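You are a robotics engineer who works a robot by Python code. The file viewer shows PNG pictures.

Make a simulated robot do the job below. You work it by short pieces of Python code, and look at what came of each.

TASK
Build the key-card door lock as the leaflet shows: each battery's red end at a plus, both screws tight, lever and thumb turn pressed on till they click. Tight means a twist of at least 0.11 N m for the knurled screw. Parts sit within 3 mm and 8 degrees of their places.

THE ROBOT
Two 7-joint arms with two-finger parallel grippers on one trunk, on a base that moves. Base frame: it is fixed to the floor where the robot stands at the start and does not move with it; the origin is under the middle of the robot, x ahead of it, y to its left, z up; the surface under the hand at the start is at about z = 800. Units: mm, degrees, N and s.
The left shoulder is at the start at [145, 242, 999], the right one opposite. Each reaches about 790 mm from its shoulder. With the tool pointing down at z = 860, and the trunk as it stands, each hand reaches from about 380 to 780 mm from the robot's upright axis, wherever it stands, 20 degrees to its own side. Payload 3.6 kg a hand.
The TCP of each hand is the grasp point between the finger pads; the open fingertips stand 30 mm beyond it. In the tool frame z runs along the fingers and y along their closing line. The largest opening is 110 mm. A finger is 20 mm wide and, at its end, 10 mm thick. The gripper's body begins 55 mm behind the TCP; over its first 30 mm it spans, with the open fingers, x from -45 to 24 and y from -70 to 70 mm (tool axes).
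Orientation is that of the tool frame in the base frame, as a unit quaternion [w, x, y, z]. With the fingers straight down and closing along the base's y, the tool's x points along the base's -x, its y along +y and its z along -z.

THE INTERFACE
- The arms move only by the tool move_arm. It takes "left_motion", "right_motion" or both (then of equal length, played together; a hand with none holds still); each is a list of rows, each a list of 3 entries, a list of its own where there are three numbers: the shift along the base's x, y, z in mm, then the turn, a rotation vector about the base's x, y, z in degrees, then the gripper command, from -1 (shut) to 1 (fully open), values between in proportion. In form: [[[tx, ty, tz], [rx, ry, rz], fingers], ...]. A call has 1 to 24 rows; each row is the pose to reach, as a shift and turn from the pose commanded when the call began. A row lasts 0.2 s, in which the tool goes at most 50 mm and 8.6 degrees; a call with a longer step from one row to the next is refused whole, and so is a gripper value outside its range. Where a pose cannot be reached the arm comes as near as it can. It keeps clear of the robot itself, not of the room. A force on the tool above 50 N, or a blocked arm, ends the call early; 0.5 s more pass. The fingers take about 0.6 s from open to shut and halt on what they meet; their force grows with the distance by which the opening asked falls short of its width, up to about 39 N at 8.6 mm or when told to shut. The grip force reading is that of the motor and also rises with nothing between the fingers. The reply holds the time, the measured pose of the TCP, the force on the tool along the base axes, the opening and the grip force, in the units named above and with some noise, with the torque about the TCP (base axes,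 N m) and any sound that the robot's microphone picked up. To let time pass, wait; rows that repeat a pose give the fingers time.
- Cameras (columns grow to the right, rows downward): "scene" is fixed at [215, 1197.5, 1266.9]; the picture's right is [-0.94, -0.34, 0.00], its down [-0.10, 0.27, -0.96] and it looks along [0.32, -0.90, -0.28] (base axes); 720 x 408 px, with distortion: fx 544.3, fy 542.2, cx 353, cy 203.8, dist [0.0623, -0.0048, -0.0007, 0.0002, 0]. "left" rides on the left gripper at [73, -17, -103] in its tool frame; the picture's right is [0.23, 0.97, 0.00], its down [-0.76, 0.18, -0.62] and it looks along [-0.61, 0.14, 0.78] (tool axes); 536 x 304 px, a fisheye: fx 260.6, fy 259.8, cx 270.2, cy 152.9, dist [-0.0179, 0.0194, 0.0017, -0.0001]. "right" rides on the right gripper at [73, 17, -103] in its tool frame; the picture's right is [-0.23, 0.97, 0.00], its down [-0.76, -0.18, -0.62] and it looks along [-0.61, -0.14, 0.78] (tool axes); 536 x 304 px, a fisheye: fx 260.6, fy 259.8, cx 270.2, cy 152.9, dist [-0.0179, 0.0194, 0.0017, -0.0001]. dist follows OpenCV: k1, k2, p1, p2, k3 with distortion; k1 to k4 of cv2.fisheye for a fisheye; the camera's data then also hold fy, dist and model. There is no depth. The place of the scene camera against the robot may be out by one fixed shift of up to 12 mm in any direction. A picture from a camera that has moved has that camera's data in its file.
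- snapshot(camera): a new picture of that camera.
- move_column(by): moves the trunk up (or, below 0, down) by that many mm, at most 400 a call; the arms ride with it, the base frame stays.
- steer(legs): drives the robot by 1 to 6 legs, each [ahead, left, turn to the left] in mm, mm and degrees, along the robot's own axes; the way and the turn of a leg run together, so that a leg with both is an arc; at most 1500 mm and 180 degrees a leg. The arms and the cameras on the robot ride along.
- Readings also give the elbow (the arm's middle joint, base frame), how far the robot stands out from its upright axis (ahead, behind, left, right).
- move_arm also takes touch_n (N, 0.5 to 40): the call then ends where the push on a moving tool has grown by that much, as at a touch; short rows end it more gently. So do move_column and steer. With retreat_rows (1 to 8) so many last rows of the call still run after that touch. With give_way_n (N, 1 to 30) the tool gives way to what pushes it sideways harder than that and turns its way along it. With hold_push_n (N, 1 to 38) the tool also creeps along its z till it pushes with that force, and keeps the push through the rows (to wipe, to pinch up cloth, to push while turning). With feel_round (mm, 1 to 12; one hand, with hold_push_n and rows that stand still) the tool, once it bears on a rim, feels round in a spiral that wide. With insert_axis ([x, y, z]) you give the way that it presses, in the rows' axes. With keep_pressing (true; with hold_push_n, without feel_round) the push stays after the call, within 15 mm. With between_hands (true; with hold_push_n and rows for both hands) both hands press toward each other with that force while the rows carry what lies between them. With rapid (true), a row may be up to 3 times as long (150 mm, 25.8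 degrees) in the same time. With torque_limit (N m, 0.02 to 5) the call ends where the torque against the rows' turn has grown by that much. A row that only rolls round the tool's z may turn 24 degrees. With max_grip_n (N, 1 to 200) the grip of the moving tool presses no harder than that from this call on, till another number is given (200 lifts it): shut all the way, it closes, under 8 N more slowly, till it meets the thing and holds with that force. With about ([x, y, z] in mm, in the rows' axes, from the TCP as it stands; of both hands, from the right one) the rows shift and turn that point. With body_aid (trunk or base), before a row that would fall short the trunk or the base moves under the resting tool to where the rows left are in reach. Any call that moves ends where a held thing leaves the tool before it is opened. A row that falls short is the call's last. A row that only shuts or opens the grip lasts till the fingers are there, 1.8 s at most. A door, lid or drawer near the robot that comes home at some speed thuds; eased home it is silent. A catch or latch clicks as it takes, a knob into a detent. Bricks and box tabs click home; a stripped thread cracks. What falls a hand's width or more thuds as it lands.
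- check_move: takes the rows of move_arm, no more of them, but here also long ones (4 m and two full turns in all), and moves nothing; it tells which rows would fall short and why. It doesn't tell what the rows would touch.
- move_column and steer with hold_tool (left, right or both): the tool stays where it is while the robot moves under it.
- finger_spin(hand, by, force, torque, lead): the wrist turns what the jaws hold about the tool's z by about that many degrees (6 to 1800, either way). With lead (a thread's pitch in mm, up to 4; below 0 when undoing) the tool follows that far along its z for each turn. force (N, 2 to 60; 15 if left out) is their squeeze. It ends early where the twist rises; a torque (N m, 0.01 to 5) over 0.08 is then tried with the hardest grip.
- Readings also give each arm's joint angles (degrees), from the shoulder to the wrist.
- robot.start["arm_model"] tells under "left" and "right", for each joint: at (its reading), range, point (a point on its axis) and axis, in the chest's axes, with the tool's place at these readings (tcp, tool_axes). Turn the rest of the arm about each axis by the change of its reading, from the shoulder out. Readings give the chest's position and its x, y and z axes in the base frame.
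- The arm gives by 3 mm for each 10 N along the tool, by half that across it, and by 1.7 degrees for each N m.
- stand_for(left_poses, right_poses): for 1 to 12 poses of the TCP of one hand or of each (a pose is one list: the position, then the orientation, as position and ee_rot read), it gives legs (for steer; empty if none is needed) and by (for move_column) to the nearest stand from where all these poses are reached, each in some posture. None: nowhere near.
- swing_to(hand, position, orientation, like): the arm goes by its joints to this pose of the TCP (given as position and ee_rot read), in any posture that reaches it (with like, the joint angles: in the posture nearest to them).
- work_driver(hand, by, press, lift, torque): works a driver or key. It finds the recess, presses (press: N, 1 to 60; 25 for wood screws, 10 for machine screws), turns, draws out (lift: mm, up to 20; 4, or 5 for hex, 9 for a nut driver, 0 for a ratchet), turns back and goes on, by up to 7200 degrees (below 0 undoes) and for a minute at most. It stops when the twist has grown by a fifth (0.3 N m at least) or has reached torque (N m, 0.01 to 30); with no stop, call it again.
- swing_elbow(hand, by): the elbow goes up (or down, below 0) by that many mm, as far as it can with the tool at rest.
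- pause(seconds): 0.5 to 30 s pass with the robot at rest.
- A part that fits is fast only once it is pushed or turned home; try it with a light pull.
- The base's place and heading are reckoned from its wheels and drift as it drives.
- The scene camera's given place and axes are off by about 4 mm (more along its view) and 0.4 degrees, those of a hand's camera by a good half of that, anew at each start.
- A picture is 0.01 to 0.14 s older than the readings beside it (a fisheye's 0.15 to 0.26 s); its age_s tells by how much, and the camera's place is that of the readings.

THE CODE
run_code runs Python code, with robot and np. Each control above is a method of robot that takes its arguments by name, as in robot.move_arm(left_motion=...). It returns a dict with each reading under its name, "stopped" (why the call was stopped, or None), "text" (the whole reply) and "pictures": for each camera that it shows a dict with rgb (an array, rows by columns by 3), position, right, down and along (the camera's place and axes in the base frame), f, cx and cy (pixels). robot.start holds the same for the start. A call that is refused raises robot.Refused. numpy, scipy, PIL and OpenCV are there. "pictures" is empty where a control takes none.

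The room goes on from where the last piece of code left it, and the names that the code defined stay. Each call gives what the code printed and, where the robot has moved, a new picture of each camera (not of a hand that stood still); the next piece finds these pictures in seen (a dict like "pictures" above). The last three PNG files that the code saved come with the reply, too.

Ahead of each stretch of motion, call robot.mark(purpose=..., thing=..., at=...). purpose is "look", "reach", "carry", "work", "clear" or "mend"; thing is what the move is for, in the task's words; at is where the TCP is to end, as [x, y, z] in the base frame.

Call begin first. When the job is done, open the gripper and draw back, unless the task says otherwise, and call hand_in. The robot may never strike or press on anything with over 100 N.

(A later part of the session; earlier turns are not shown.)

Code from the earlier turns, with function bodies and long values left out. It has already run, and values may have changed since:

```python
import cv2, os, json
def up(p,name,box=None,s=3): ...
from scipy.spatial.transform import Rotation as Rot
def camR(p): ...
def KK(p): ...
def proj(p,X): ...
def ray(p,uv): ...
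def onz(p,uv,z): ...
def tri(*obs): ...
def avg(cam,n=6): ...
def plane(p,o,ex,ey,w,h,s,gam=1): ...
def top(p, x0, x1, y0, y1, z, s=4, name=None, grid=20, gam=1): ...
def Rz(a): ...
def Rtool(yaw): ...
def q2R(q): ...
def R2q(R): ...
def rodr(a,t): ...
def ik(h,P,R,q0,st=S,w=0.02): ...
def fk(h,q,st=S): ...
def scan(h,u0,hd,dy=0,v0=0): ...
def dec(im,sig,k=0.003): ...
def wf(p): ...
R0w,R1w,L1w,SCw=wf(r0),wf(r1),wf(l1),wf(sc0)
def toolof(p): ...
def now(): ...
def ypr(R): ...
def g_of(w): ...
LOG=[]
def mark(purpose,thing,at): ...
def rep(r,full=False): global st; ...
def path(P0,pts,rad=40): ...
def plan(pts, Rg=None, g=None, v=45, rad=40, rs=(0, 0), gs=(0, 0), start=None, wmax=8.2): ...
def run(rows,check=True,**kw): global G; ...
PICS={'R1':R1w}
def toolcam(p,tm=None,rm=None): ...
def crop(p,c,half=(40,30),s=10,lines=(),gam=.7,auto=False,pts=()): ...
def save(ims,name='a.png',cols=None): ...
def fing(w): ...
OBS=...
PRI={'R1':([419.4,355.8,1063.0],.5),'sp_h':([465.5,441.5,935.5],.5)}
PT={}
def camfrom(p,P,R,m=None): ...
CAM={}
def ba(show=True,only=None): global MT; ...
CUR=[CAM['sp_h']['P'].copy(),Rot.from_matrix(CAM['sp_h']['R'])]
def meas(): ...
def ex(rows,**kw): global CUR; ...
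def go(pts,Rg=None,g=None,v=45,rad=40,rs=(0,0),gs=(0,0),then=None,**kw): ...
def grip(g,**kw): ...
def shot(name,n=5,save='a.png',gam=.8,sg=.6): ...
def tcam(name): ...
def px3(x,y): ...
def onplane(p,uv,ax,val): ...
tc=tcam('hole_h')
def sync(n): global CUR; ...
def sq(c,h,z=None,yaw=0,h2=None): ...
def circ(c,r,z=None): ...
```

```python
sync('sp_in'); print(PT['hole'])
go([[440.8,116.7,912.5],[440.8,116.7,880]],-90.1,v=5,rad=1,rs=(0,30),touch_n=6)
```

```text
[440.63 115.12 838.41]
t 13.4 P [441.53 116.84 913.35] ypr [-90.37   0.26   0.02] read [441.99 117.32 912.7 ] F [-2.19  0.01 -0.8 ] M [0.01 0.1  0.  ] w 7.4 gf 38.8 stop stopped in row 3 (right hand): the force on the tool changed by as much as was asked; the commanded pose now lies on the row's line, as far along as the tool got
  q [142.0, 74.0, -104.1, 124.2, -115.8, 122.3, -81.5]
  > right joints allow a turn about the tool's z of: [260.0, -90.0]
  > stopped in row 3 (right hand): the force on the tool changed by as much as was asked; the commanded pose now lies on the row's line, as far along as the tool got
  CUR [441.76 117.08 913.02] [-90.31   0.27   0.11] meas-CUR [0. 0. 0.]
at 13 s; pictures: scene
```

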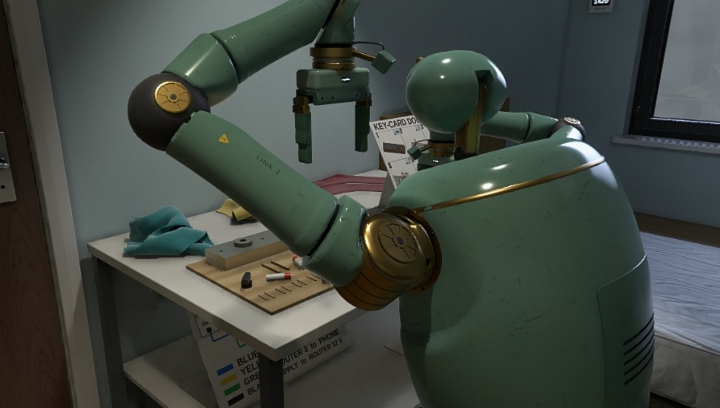

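```python
c=CUR[0].copy()
go([c+[-1.1,-.3,0.3],[c[0]-1.1,c[1]-.3,880]],-90.0,v=5,rad=.5,rs=(0,31),touch_n=7)
shot('sp_in2');
save([crop(CAM['sp_in'],(270,105),(20,40),14,auto=True),crop(CAM['sp_in2'],(270,105),(20,40),14,auto=True)],'b.png')
```

```text
t 15.3 P [438.65 115.18 895.14] ypr [-89.88  -0.47   0.26] read [440.99 116.87 895.2 ] F [ 0.76  2.97 -0.1 ] M [ 0.15 -0.04  0.05] w 7.4 gf 39.2 stop stopped in row 7 (right hand): the force on the tool changed by as much as was asked; the commanded pose now lies on the row's line, as far along as the tool got
  q [139.4, 75.7, -104.1, 126.0, -116.6, 118.9, -80.1]
  > right joints allow a turn about the tool's z of: [260.0, -90.0]
  > stopped in row 7 (right hand): the force on the tool changed by as much as was asked; the commanded pose now lies on the row's line, as far along as the tool got
  CUR [439.82 116.02 895.17] [-89.85  -0.39   0.37] meas-CUR [0. 0. 0.]
at 15 s; pictures: scene, right, a.png, b.png
```

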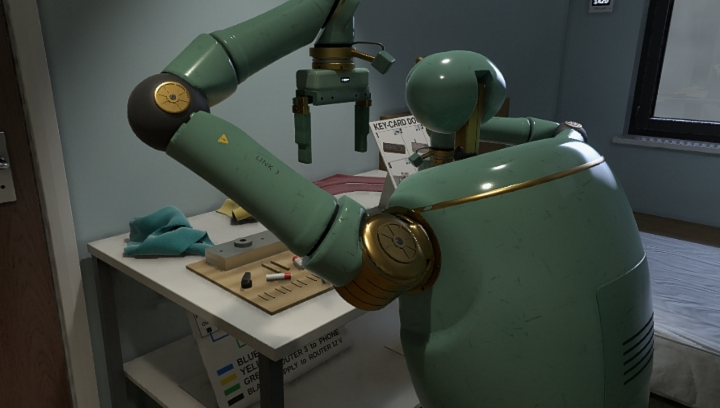

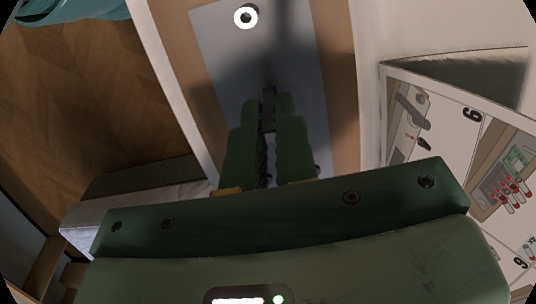

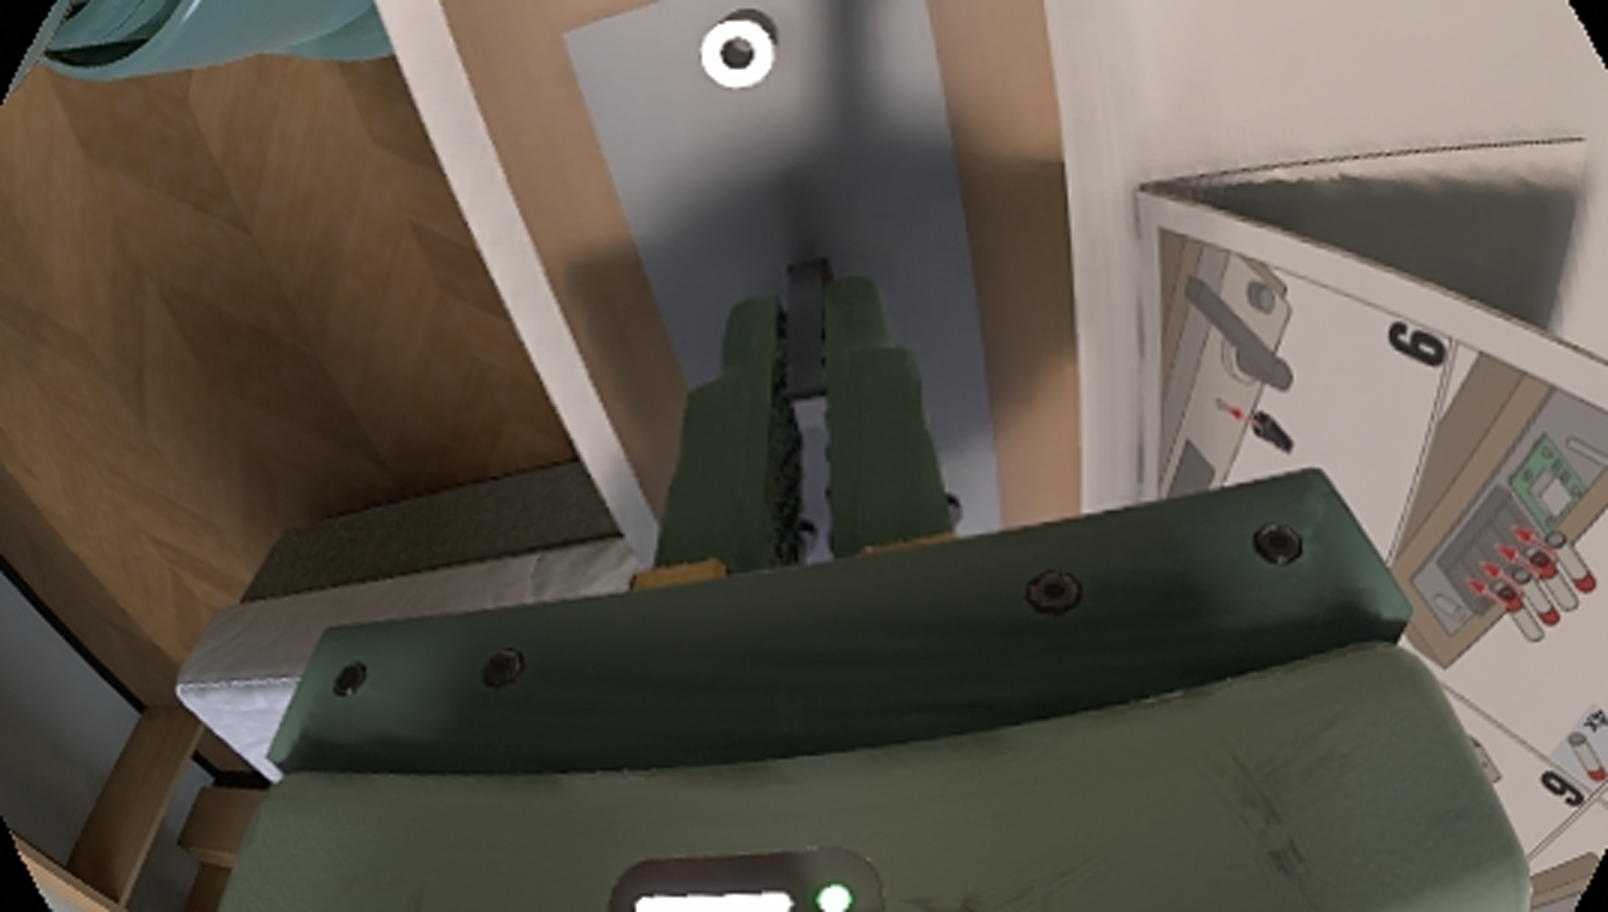

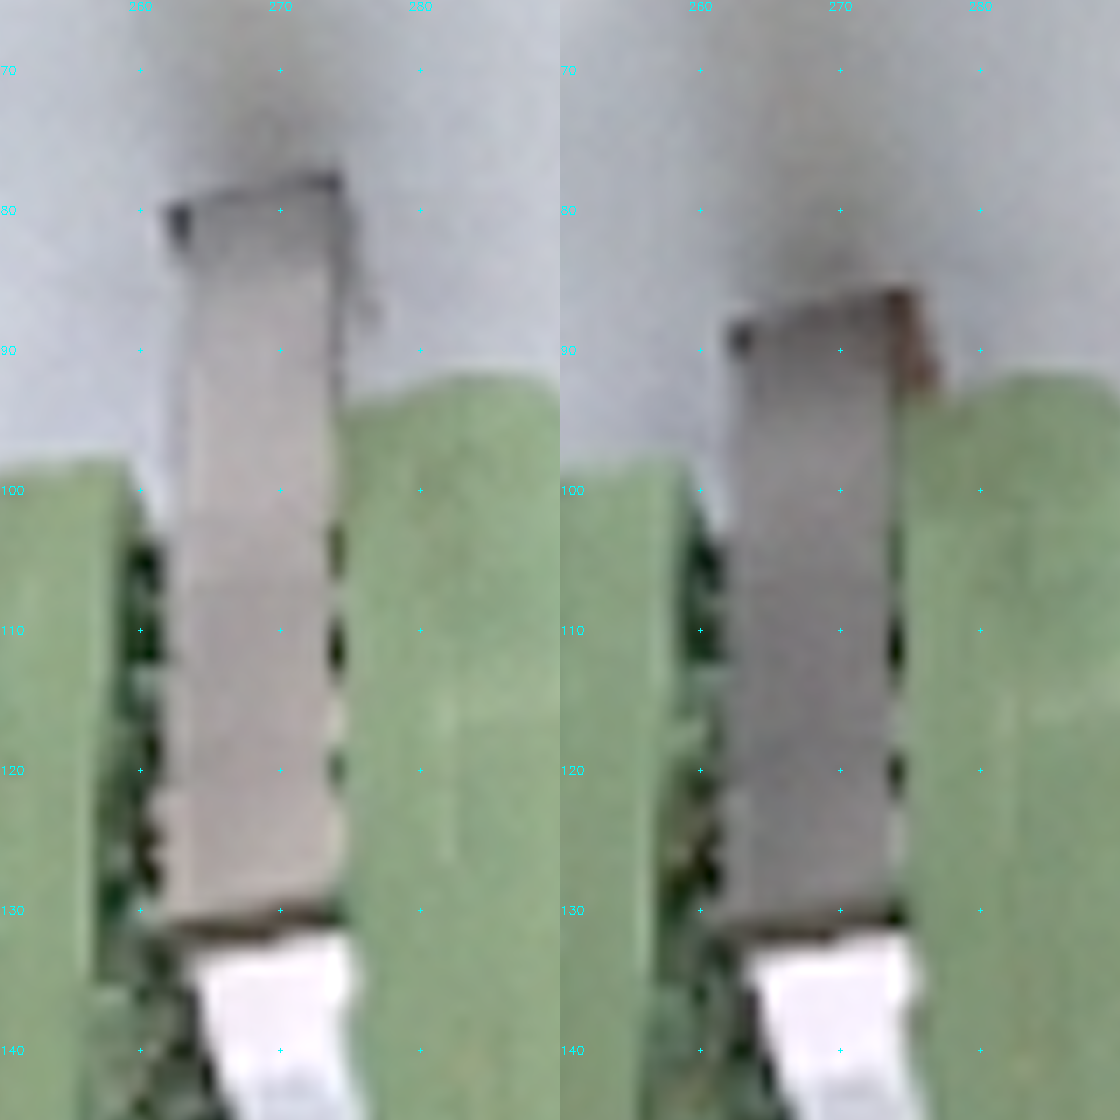

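```python
OBS['sp_in2']=dict(postA=px3(737.5,52.5),plNA=px3(562,34.5))
mark('clear','spindle',CUR[0]+[0,0,15])
c=CUR[0].copy()
rows=[[[0,0,0],[0,0,0],g_of(20)]]; G=g_of(20); rows+=plan([c+[0,0,15]],-90,g_of(34),start=tuple(CUR))
ex(rows)
shot('sp_free');
save([crop(CAM['sp_free'],(270,100),(30,40),14,auto=True)],'b.png')
save([top(CAM['R1'],488,548,328,388,817.6,12,grid=10),top(CAM['sp_g'],488,548,328,388,817.6,12,grid=10)],'c.png')
```

```text
t 16.6 P [439.88 115.09 910.58] ypr [-89.93   0.45  -0.35] read [441.11 115.61 909.6 ] F [0.93 0.85 1.4 ] M [ 0.01 -0.01  0.01] w 34.0 gf 0.1 stop None
  q [141.2, 74.4, -103.6, 124.5, -116.6, 122.7, -82.2]
  > right joints allow a turn about the tool's z of: [260.0, -90.0]
  CUR [439.82 116.02 910.17] [-90.   0.  -0.] meas-CUR [ 0.67 -0.67 -0.08]
at 17 s; pictures: scene, right, a.png, b.png, c.png
```

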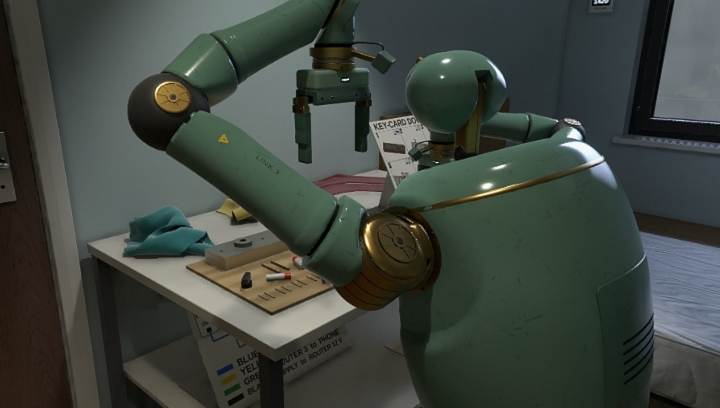

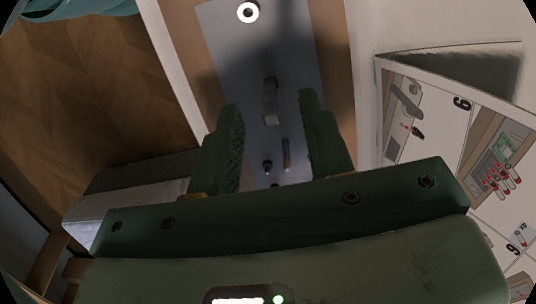

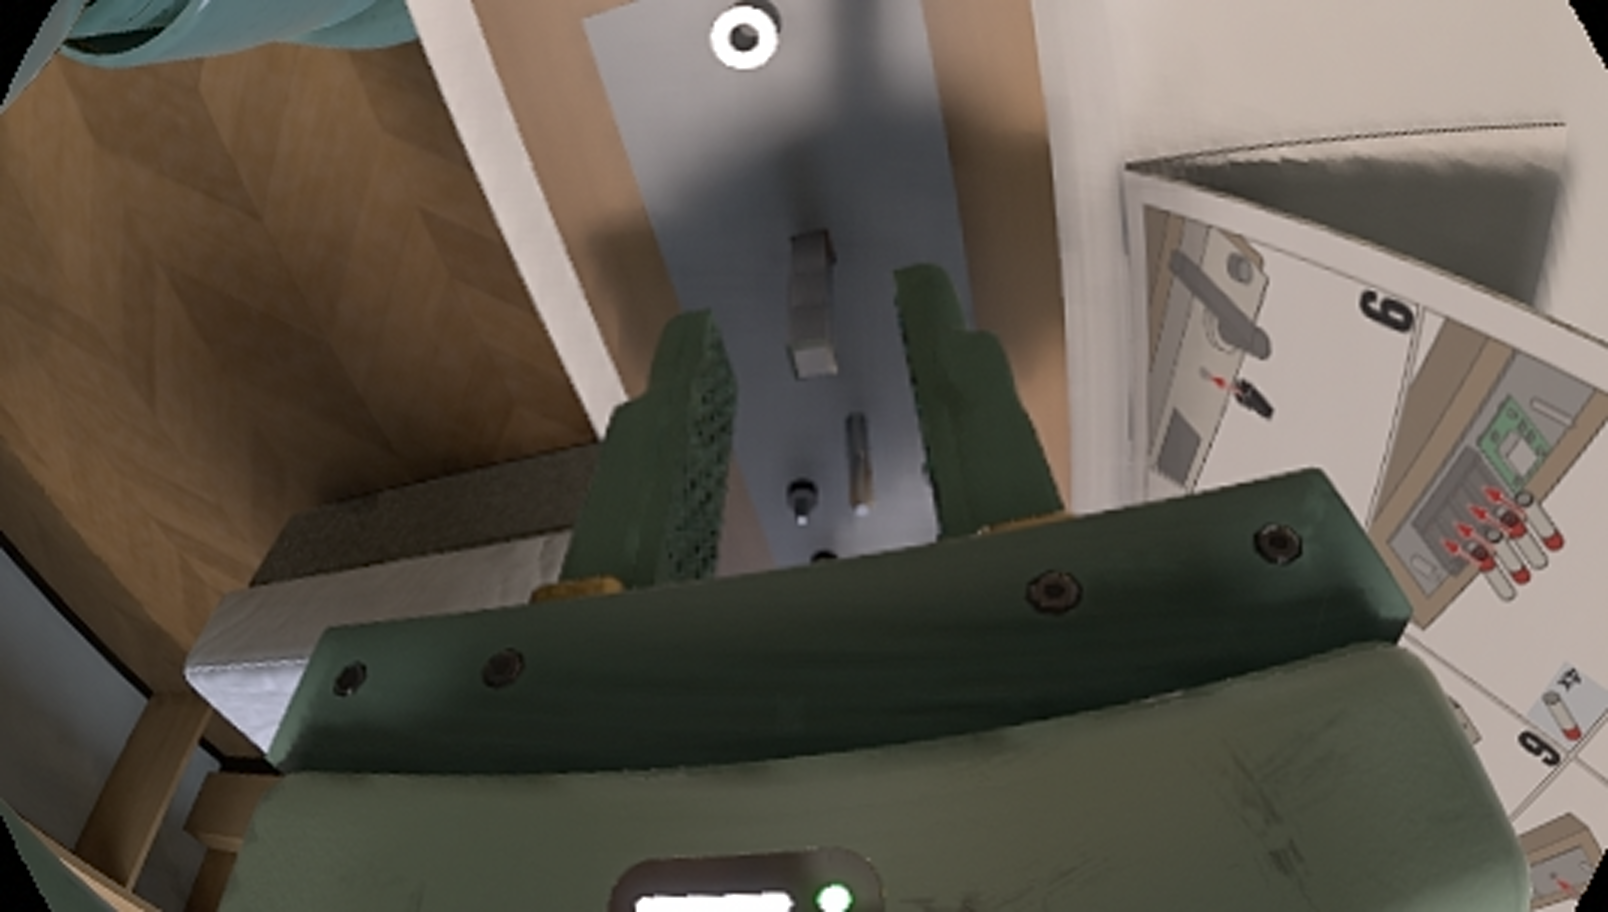

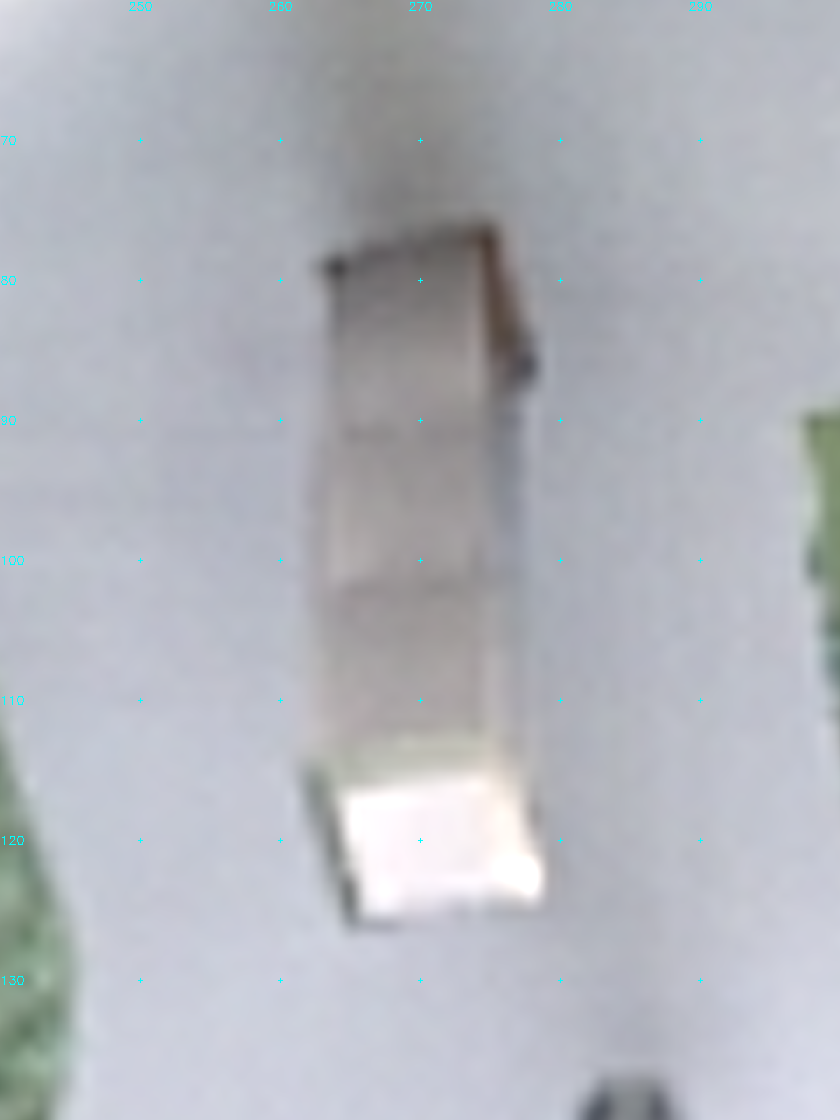

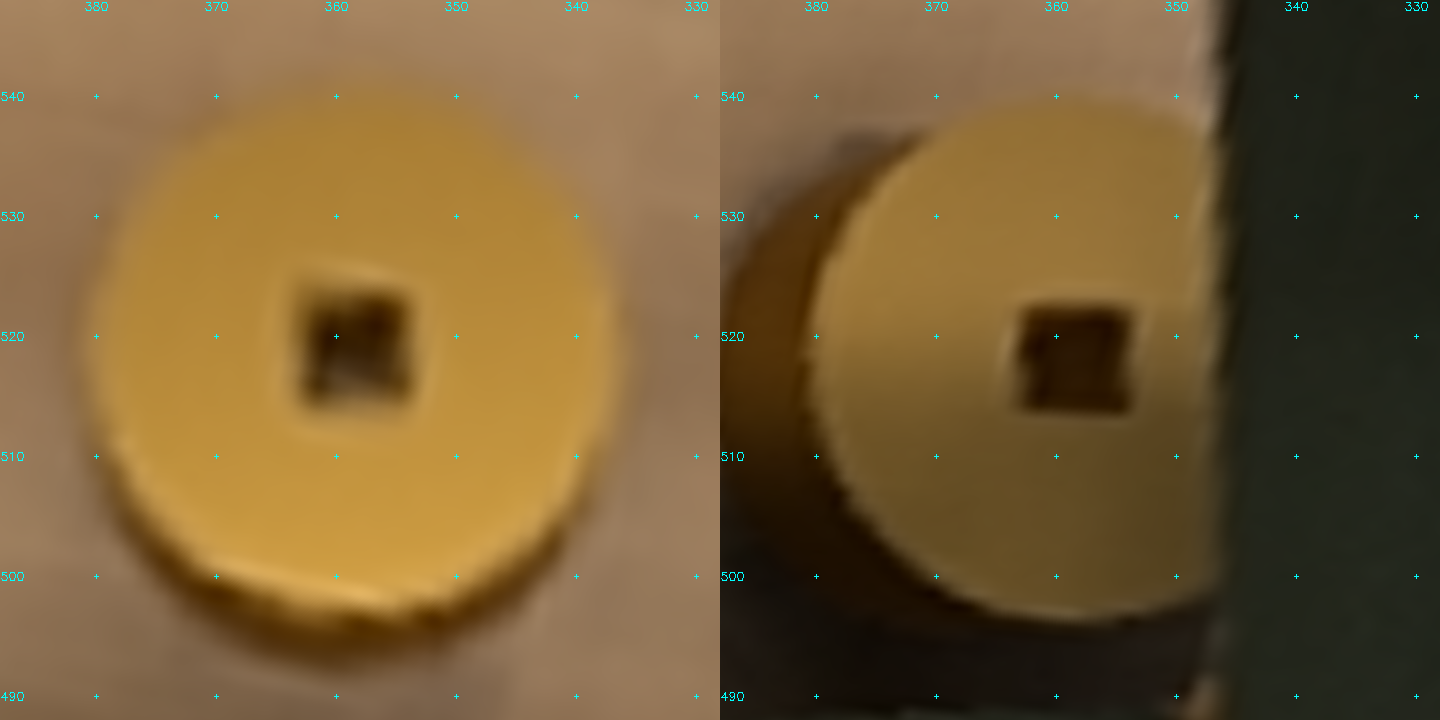

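```python
OBS['sp_free']=dict(postA=px3(744,37),plNA=px3(582,20),pinN=px3(801.5,519),shaft=px3(861,509),sp2=(271.3,120.3))
ba(only='sp_free')
print(PT['hole'],onplane(CAM['sp_free'],(271.3,120.3),1,PT['hole'][1]))
sync('sp_free'); c=CUR[0].copy()
mark('reach','hub',[518.3,358.5,838])
go([[c[0],c[1],945],[518.3,358.5,945],[518.3,358.5,885]],-180,g_of(60),rad=[20,40],rs=(20,20),gs=(20,20))
shot('hub_h');
top(CAM['hub_h'],488,548,328,388,817.6,12,'b.png',grid=10);
```

```text
mount [-1.47 -0.24 -0.07 -0.03  0.13 -0.09] [-0.24  0.01]
R1 [ 419.24  355.67 1062.99] [-0.01  0.07 -0.05] d [-0.16 -0.13 -0.01  0.01  0.02 -0.05] rms 0.23 [('plFB', array([-0.9, -0.1]))]
sp_h [465.66 441.39 935.27] [-89.89  -0.06  -0.18] d [ 0.16 -0.11 -0.23 -0.02  0.03 -0.  ] rms 0.27 [('cvT', array([-0.1, -0.9]))]
sp_g [466.86 443.41 882.2 ] [-89.87  -0.12   0.1 ] d [ 0.18  0.17  0.61 -0.   -0.05  0.04] rms 0.2 []
R0 [ 424.     87.14 1064.2 ] [23.93  0.01 -0.4 ] d [-1.38 -1.7   1.43 -0.38 -0.01 -0.09] rms 0.11 []
hole_h [437.52 117.56 934.37] [-89.85  -0.09  -0.  ] d [-0.23 -0.    0.   -0.01 -0.    0.  ] rms 0.16 []
sp_in [441.33 117.59 913.82] [-90.41   0.14  -0.03] d [-0.19 -0.06  0.03  0.    0.    0.  ] rms 0.04 []
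sp_in2 [439.89 116.28 895.23] [-89.88  -0.47   0.26] d [ 0.07  0.25  0.06  0.01  0.   -0.  ] rms 0.06 []
sp_free [440.37 115.75 909.76] [-89.89   0.45  -0.33] d [ 0.21  0.06 -0.37  0.02  0.01  0.05] rms 0.13 []
postA [440.22 171.83 863.26]; plNA [404.19 183.45 839.18]; shaft [440.5   63.83 875.16]; pinN [420.44  42.74 851.98]
[440.37 115.27 839.18] [440.84 115.27 890.75]
t 20.5 P [514.2  359.09 884.62] ypr [-179.84    0.08   -0.25] read [516.7  359.87 883.2 ] F [-0.58  0.07  0.3 ] M [0.04 0.01 0.03] w 61.0 gf 0.1 stop None
  q [119.9, 28.2, -87.3, 105.0, -119.5, 116.6, 38.3]
  > right joints allow a turn about the tool's z of: [160.0, -210.0]
  CUR [518.3 358.5 885. ] [180.   0.  -0.] meas-CUR [-2.85  0.98 -1.09]
at 21 s; pictures: scene, right, a.png, b.png
```

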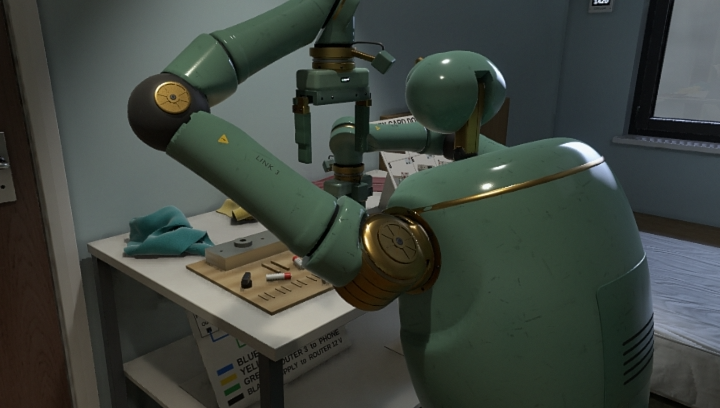

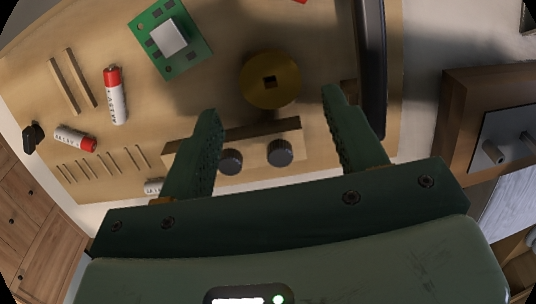

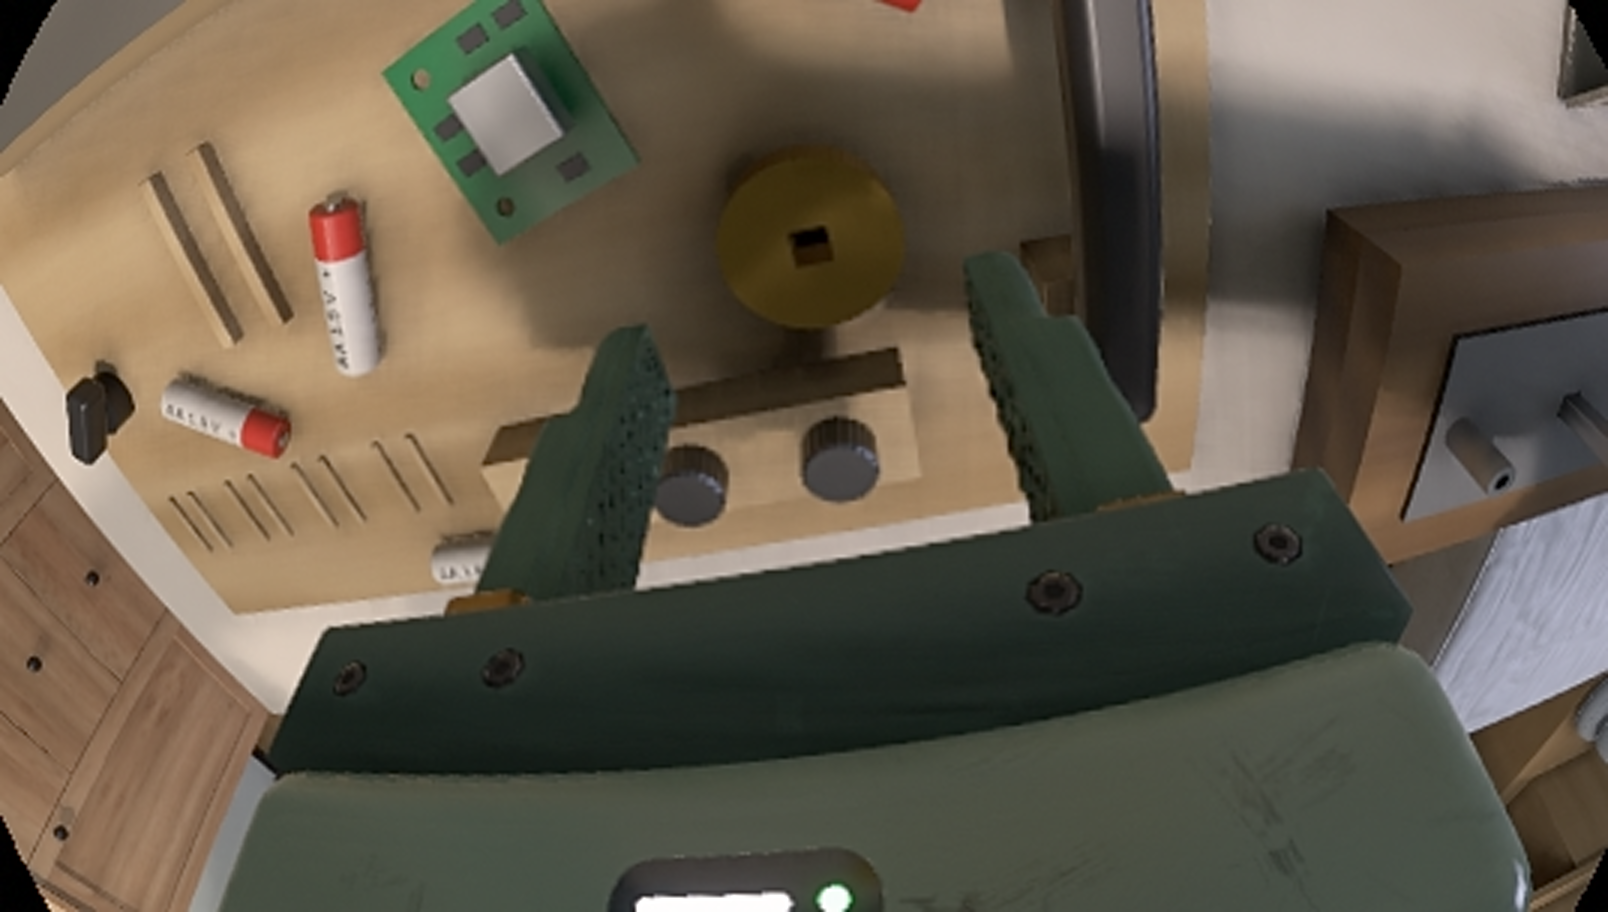

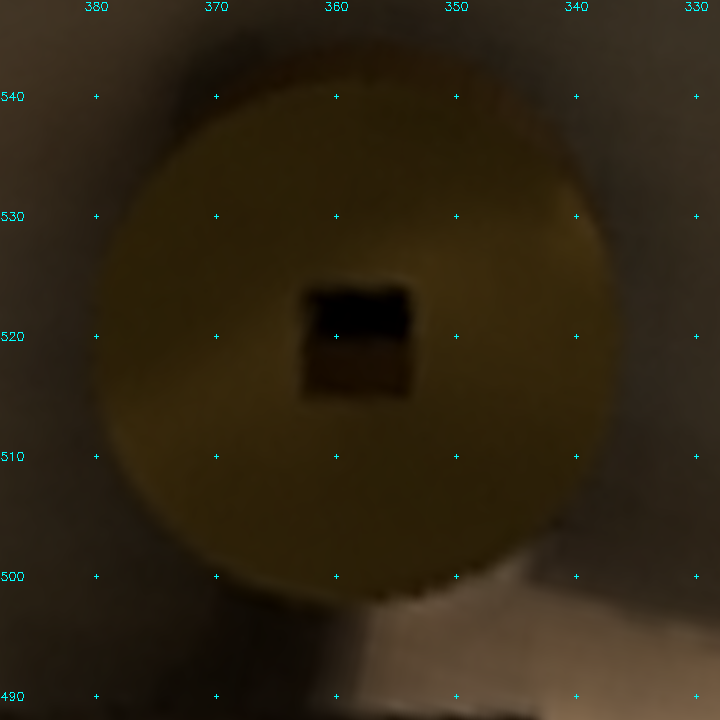

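```python
def addobs(n,**kw): OBS.setdefault(n,{}).update({k:px3(*v) for k,v in kw.items()})
addobs('hub_h',pcb_hf=(421,79),pcb_hn=(505,206),pcb_c4=(381,73),pcb_c1=(501,246),pcb_c2=(641,161),scr1=(691,497),scr2=(840,473),postA=(1501,480),plNA=(1406,521),plFA=(1457,338))
OBS['hub_h']['hub']=tuple(proj(CAM['hub_h'],[548-342/12,388-357/12,817.6]))
ba()
def chk(n,name='b.png',ks=None,half=10,s=10):
    ks=ks or list(OBS[n]); ims=[]
    for k in ks:
        c=OBS[n][k] if k in OBS.get(n,{}) else proj(CAM[n],PT[k])
        im=crop(CAM[n],c,(half,half),s,auto=True,pts=[PT[k]] if k in PT else [])
        x0,y0=int(round(c[0]-half)),int(round(c[1]-half))
        cv2.circle(im,(int((c[0]-x0)*s),int((c[1]-y0)*s)),3,(0,255,0),1); cv2.putText(im,k,(30,2*half*s-5),0,.5,(255,255,0),1); ims.append(im)
    save(ims,name,min(6,len(ims)))
chk('hub_h')
print([ (l[2]-l[0]).round(1) for l in LOG])
```

```text
mount [-1.13 -0.49  0.01 -0.12 -0.01 -0.12] [-0.23  0.  ]
R1 [ 419.09  355.31 1063.18] [ 0.01  0.06 -0.08] d [-0.31 -0.49  0.18 -0.02  0.02 -0.04] rms 0.24 [('plFB', array([-0.9, -0.1]))]
sp_h [465.88 441.49 935.51] [-89.87  -0.07  -0.18] d [ 0.38 -0.01  0.01 -0.01  0.02  0.01] rms 0.27 [('sp_top', array([ 0.8, -0. ])), ('cvT', array([-0. , -0.9]))]
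sp_g [467.23 443.42 882.4 ] [-89.86  -0.13   0.1 ] d [ 0.55  0.18  0.81  0.   -0.06  0.04] rms 0.2 []
R0 [ 423.98   87.1  1063.87] [23.97 -0.05 -0.4 ] d [-1.4  -1.74  1.09 -0.38 -0.07 -0.04] rms 0.12 []
hole_h [437.53 117.67 934.29] [-89.85  -0.09   0.  ] d [-0.22  0.11 -0.08 -0.   -0.    0.  ] rms 0.17 []
sp_in [441.35 117.65 913.8 ] [-90.41   0.14  -0.03] d [-0.17 -0.    0.   -0.    0.    0.  ] rms 0.03 []
sp_in2 [439.94 116.3  895.21] [-89.88  -0.47   0.26] d [ 0.12  0.28  0.05  0.01  0.   -0.  ] rms 0.06 []
sp_free [440.42 115.81 909.73] [-89.88   0.45  -0.33] d [ 0.26  0.12 -0.4   0.02  0.01  0.05] rms 0.15 []
hub_h [516.27 359.03 883.79] [-179.89    0.1    -0.28] d [-0.61  0.04 -0.66 -0.03  0.02 -0.05] rms 0.21 []
sp_top [466.82 442.72 878.28]; pcb_hn [545.97 430.31 806.99]; pcb_hf [584.77 439.22 806.97]; pcb_c1 [536.12 436.28 806.94]; pcb_c2 [546.52 393.1  806.97]; pcb_c3 [601.22 405.72 807.01]; pcb_c4 [590.71 448.87 807.04]; scr1 [466.53 402.16 835.95]; scr2 [465.9  363.08 836.08]; cvB [665.53 316.16 835.14]; cvT [667.22 483.69 835.75]; rd1 [641.7  345.81 836.32]; rd2 [642.32 424.72 836.99]; hub [518.93 358.17 817.38]; postA [440.33 171.96 863.77]; postB [ 441.26 -105.57  863.78]; hole [440.52 115.57 839.9 ]; plNA [404.55 183.42 839.91]; plFA [475.61 184.42 839.88]; plNB [ 405.68 -118.43  839.91]; plFB [ 477.21 -117.7   839.89]; p1 [455.75 -12.03 846.  ]; m1 [424.12 -11.9  846.  ]; p2 [424.1 -31.8 846. ]; m2 [456.23 -31.71 846.  ]; p3 [456.46 -51.8  846.  ]; m3 [424.27 -51.48 846.  ]; p4 [424.41 -72.02 846.  ]; m4 [456.09 -71.66 846.  ]; shaft [440.68  64.22 875.66]; pinN [420.72  43.22 852.64]
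[array([ 0.4,  1.4, -0.1]), array([ 1.2, -0.4,  0. ]), array([ 0.7,  0.2, -1.3]), array([ 0.7,  0.5, -0.6]), array([ 0.5,  0.5, -0.6]), array([2.3, 1.7, 0.1]), array([ 1.2,  0.5, -1. ]), array([ 2.5,  0.8, -1.4])]
at 21 s; pictures: b.png
```

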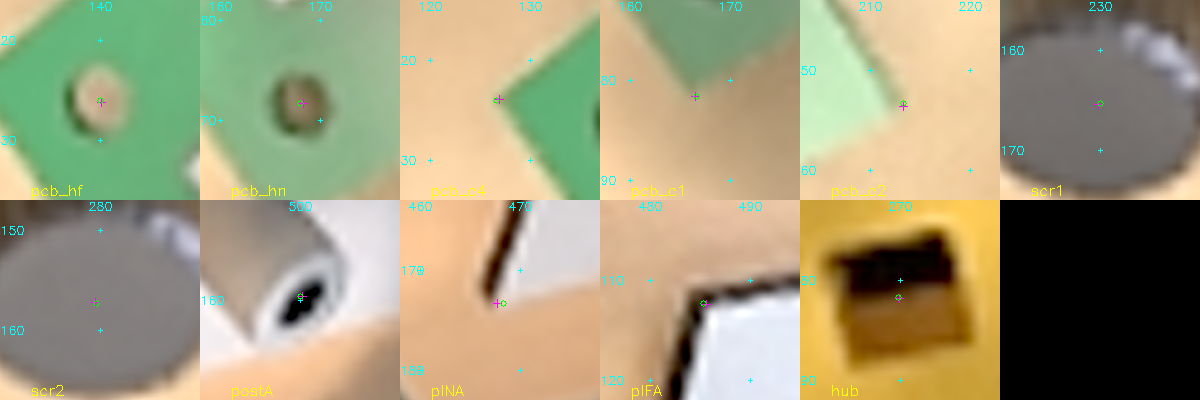

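```python
sync('hub_h')
mark('reach','hub',[518.6,358.2,837.5])
go([[518.6,358.1,862],[518.6,358.1,837]],-180,g_of(56),v=20,rad=10,then=-1)
shot('hub_g');
```

```text
t 22.5 P [517.72 356.86 839.48] ypr [-179.96   -0.06   -0.12] read [519.67 356.38 838.9 ] F [-1.29  0.19  1.7 ] M [-0.01 -0.   -0.02] w 42.5 gf 38.9 stop None
  q [114.7, 28.9, -89.2, 106.0, -122.7, 112.0, 40.5]
  > right joints allow a turn about the tool's z of: [150.0, -220.0]
  CUR [518.6 358.1 837. ] [-180.    0.   -0.] meas-CUR [ 0.1  -1.48  2.19]
at 23 s; pictures: scene, right, a.png
```

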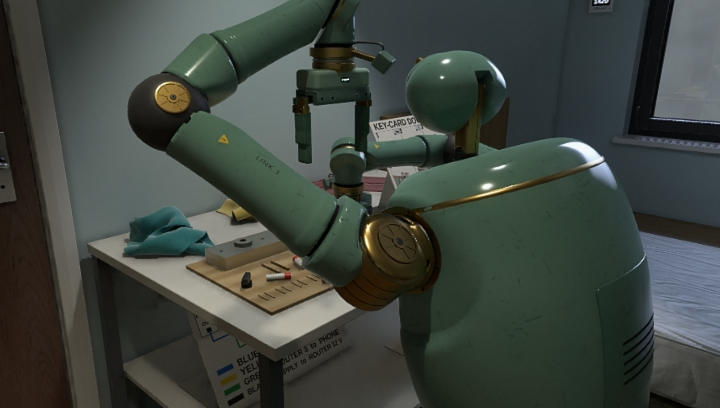

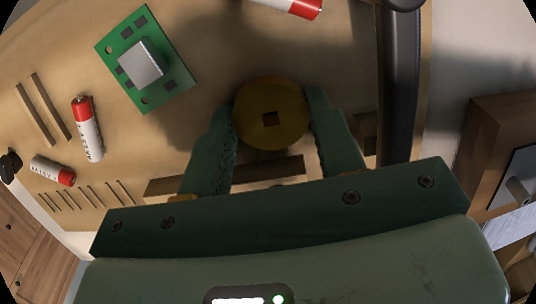

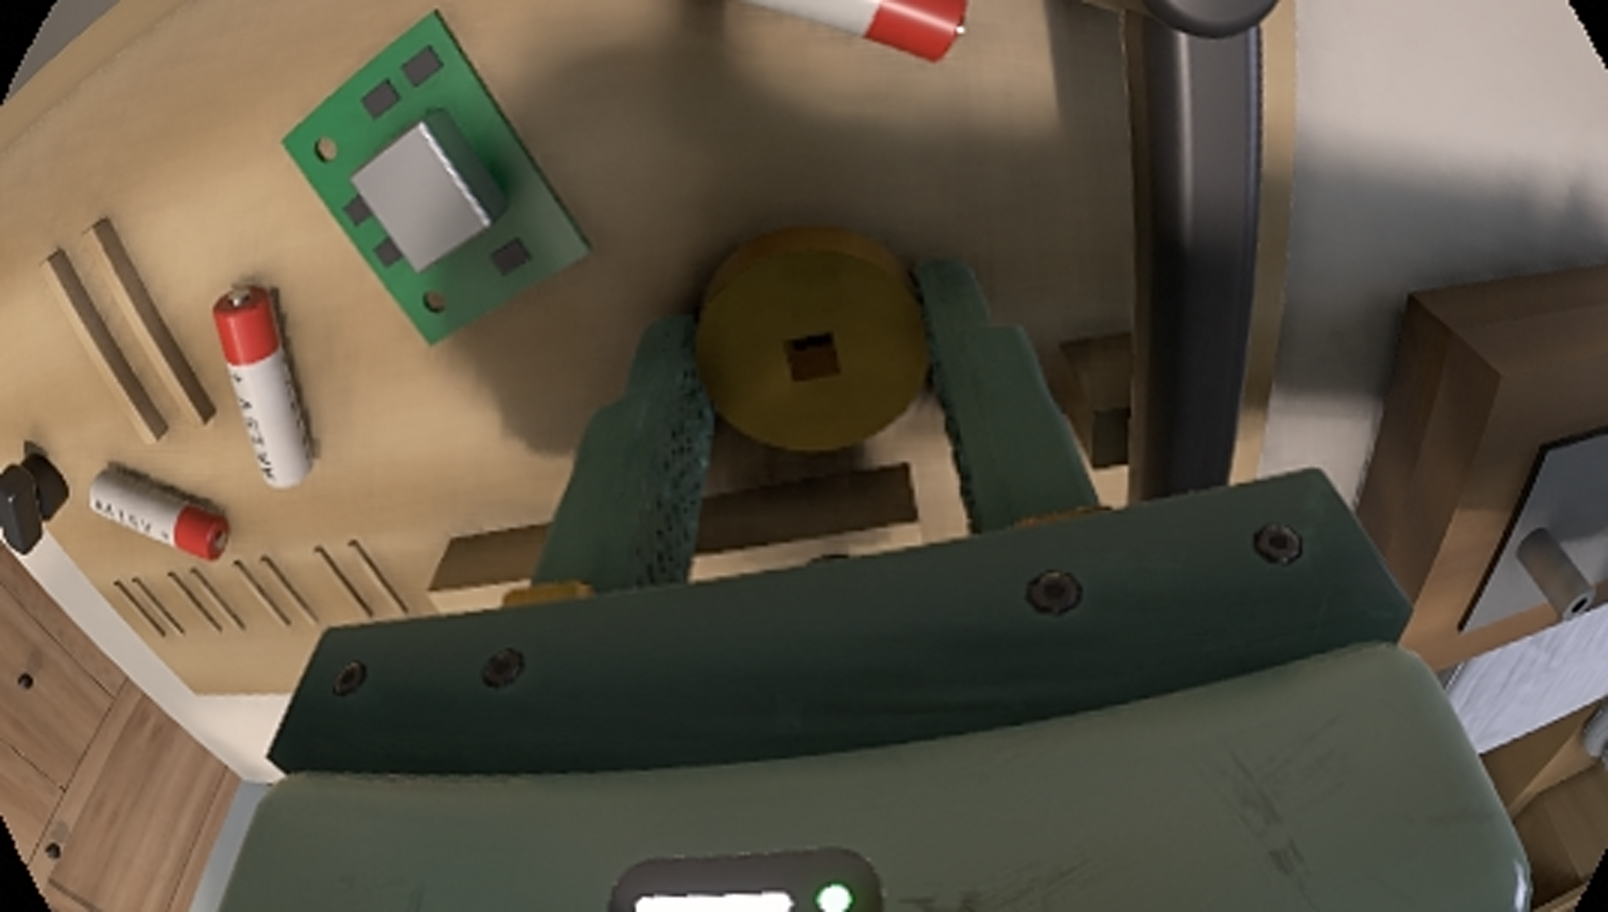

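```python
addobs('hub_g',pcb_hf=(325,149),pcb_hn=(433,301),pcb_c4=(280,142),pcb_c1=(431,347),pcb_c2=(592,251),pcb_c3=(435,9),postA=(1580,605),plNA=(1464,631),plFA=(1545,449))
ba(only='hub_g')
mark('carry','hub',[440.7,115.6,873])
c=CUR[0].copy()
go([[c[0],c[1],942],[441,155,940]],-180,rad=50)
shot('hub_c');
def ttop(n,x0,x1,y0,y1,z,s=12,grid=10,gam=.6):
    # view in tool frame, plane z (tool); up=+x, left=+y is mirrored so use explicit labels
    return top(tcam(n),x0,x1,y0,y1,z,s,None,grid,gam)
zt=CAM['hub_g']['P'][2]-PT['hub'][2]; print(zt)
save([ttop('hub_g',-28,28,-28,28,zt),ttop('hub_c',-28,28,-28,28,zt)],'b.png')
```

```text
mount [-1.02 -0.58 -0.16 -0.14  0.   -0.15] [-0.21  0.01]
R1 [ 419.11  355.41 1063.15] [-0.    0.07 -0.07] d [-0.29 -0.39  0.15 -0.02  0.02 -0.05] rms 0.25 [('plFB', array([-0.9, -0.1]))]
sp_h [465.7  441.5  935.39] [-89.89  -0.06  -0.18] d [ 0.2   0.   -0.11 -0.01  0.04 -0.01] rms 0.27 [('sp_top', array([ 0.8, -0. ])), ('cvT', array([-0. , -0.8]))]
sp_g [467.05 443.42 882.28] [-89.88  -0.13   0.1 ] d [ 0.38  0.19  0.69  0.   -0.05  0.03] rms 0.23 []
R0 [ 424.09   87.06 1063.76] [24.   -0.05 -0.35] d [-1.29 -1.78  0.99 -0.33 -0.07 -0.02] rms 0.13 []
hole_h [437.48 117.7  934.23] [-89.85  -0.09   0.  ] d [-0.27  0.14 -0.14 -0.   -0.    0.01] rms 0.18 []
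sp_in [441.31 117.67 913.75] [-90.4    0.14  -0.03] d [-0.21  0.02 -0.04 -0.    0.    0.  ] rms 0.06 []
sp_in2 [439.91 116.33 895.15] [-89.88  -0.47   0.26] d [ 0.09  0.3  -0.02  0.    0.   -0.  ] rms 0.03 []
sp_free [440.37 115.83 909.62] [-89.88   0.45  -0.33] d [ 0.21  0.14 -0.51  0.02  0.01  0.06] rms 0.15 []
hub_h [515.94 359.32 883.68] [-179.89    0.1    -0.26] d [-0.94  0.33 -0.78 -0.01  0.02 -0.05] rms 0.21 []
hub_g [519.56 356.8  838.87] [-179.92   -0.07   -0.15] d [ 0.91 -0.56  0.77 -0.03 -0.01  0.04] rms 0.26 []
pcb_hn [545.82 430.64 807.2 ]; pcb_hf [584.6  439.47 807.16]; pcb_c1 [535.94 436.57 807.16]; pcb_c2 [546.26 393.35 807.18]; pcb_c3 [600.66 405.85 807.19]; pcb_c4 [590.42 449.15 807.27]; postA [440.25 172.15 864.  ]; plNA [404.44 183.51 839.76]; plFA [475.48 184.89 839.7 ]
t 24.8 P [441.86 154.28 941.94] ypr [-179.82   -0.11   -0.08] read [442.9 153.4 941.1] F [ 0.81  0.14 -1.4 ] M [-0.    0.05  0.  ] w 42.5 gf 38.9 stop None
  q [134.8, 67.7, -90.3, 124.0, -116.4, 129.0, 12.0]
  > right joints allow a turn about the tool's z of: [180.0, -190.0]
  CUR [441. 155. 940.] [-180.    0.   -0.] meas-CUR [ 1.38 -1.16  1.52]
21.347539591941086
at 25 s; pictures: scene, right, a.png, b.png
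```

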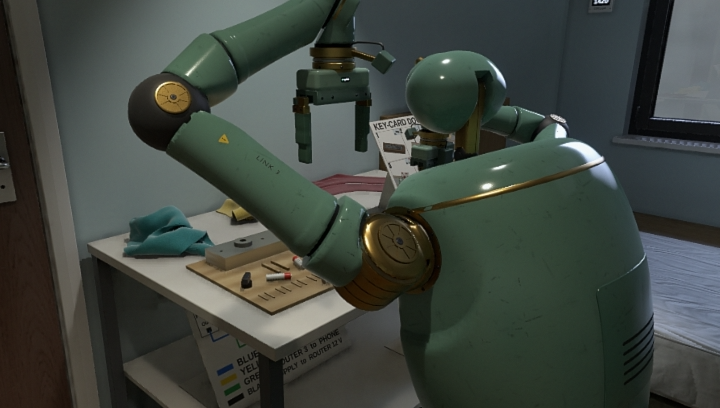

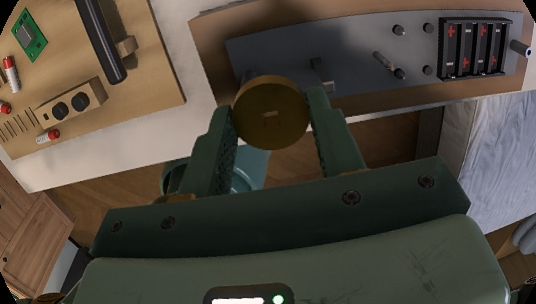

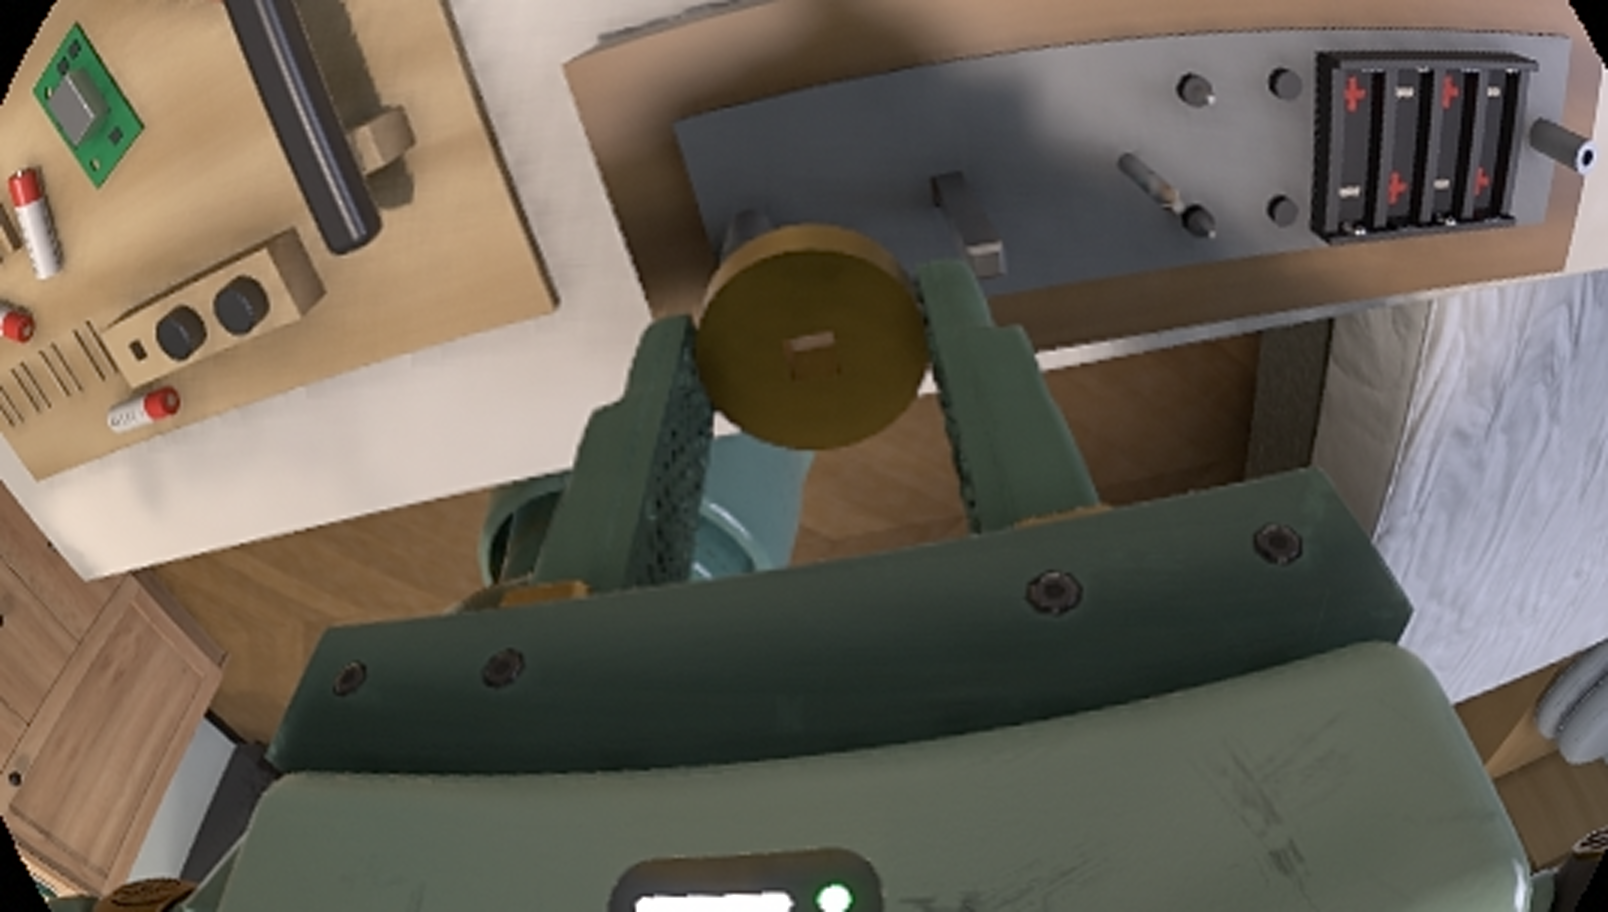

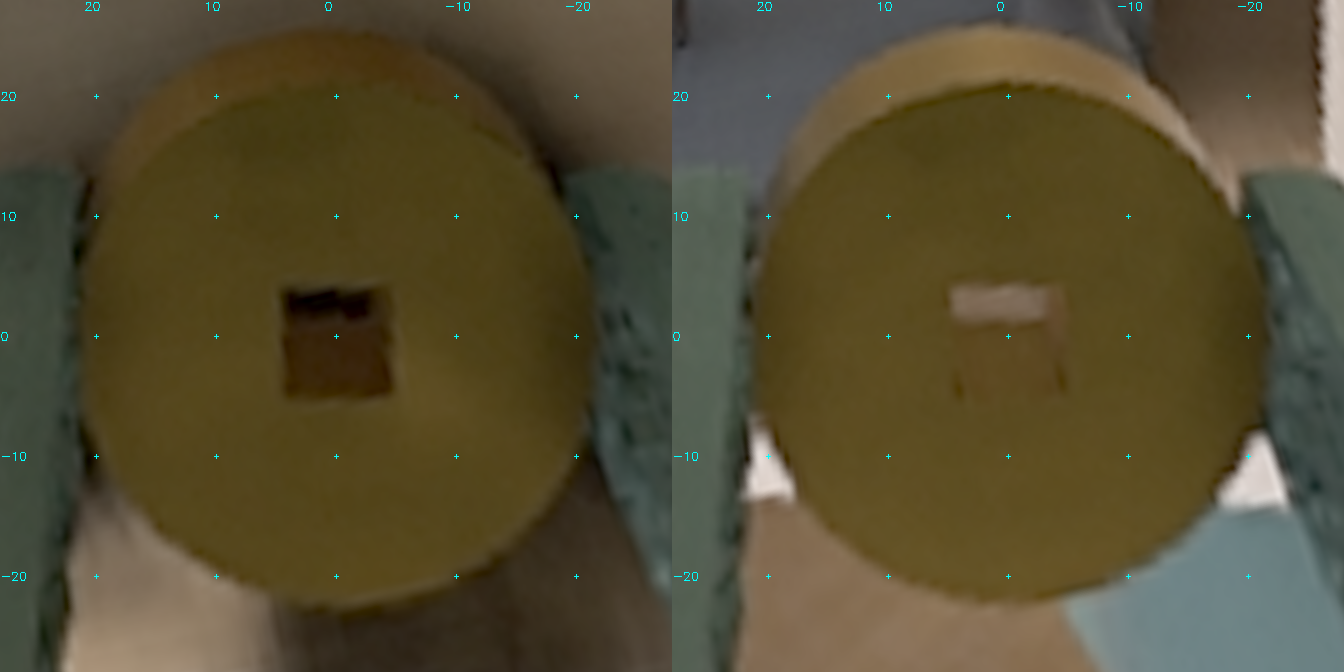

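```python
save([crop(PICS['hub_c'],(450,45),(85,45),10)],'a.png')
save([crop(PICS['hub_c'],(320,75),(25,25),16,auto=True)],'b.png')
```

```text
at 25 s; pictures: a.png, b.png
```

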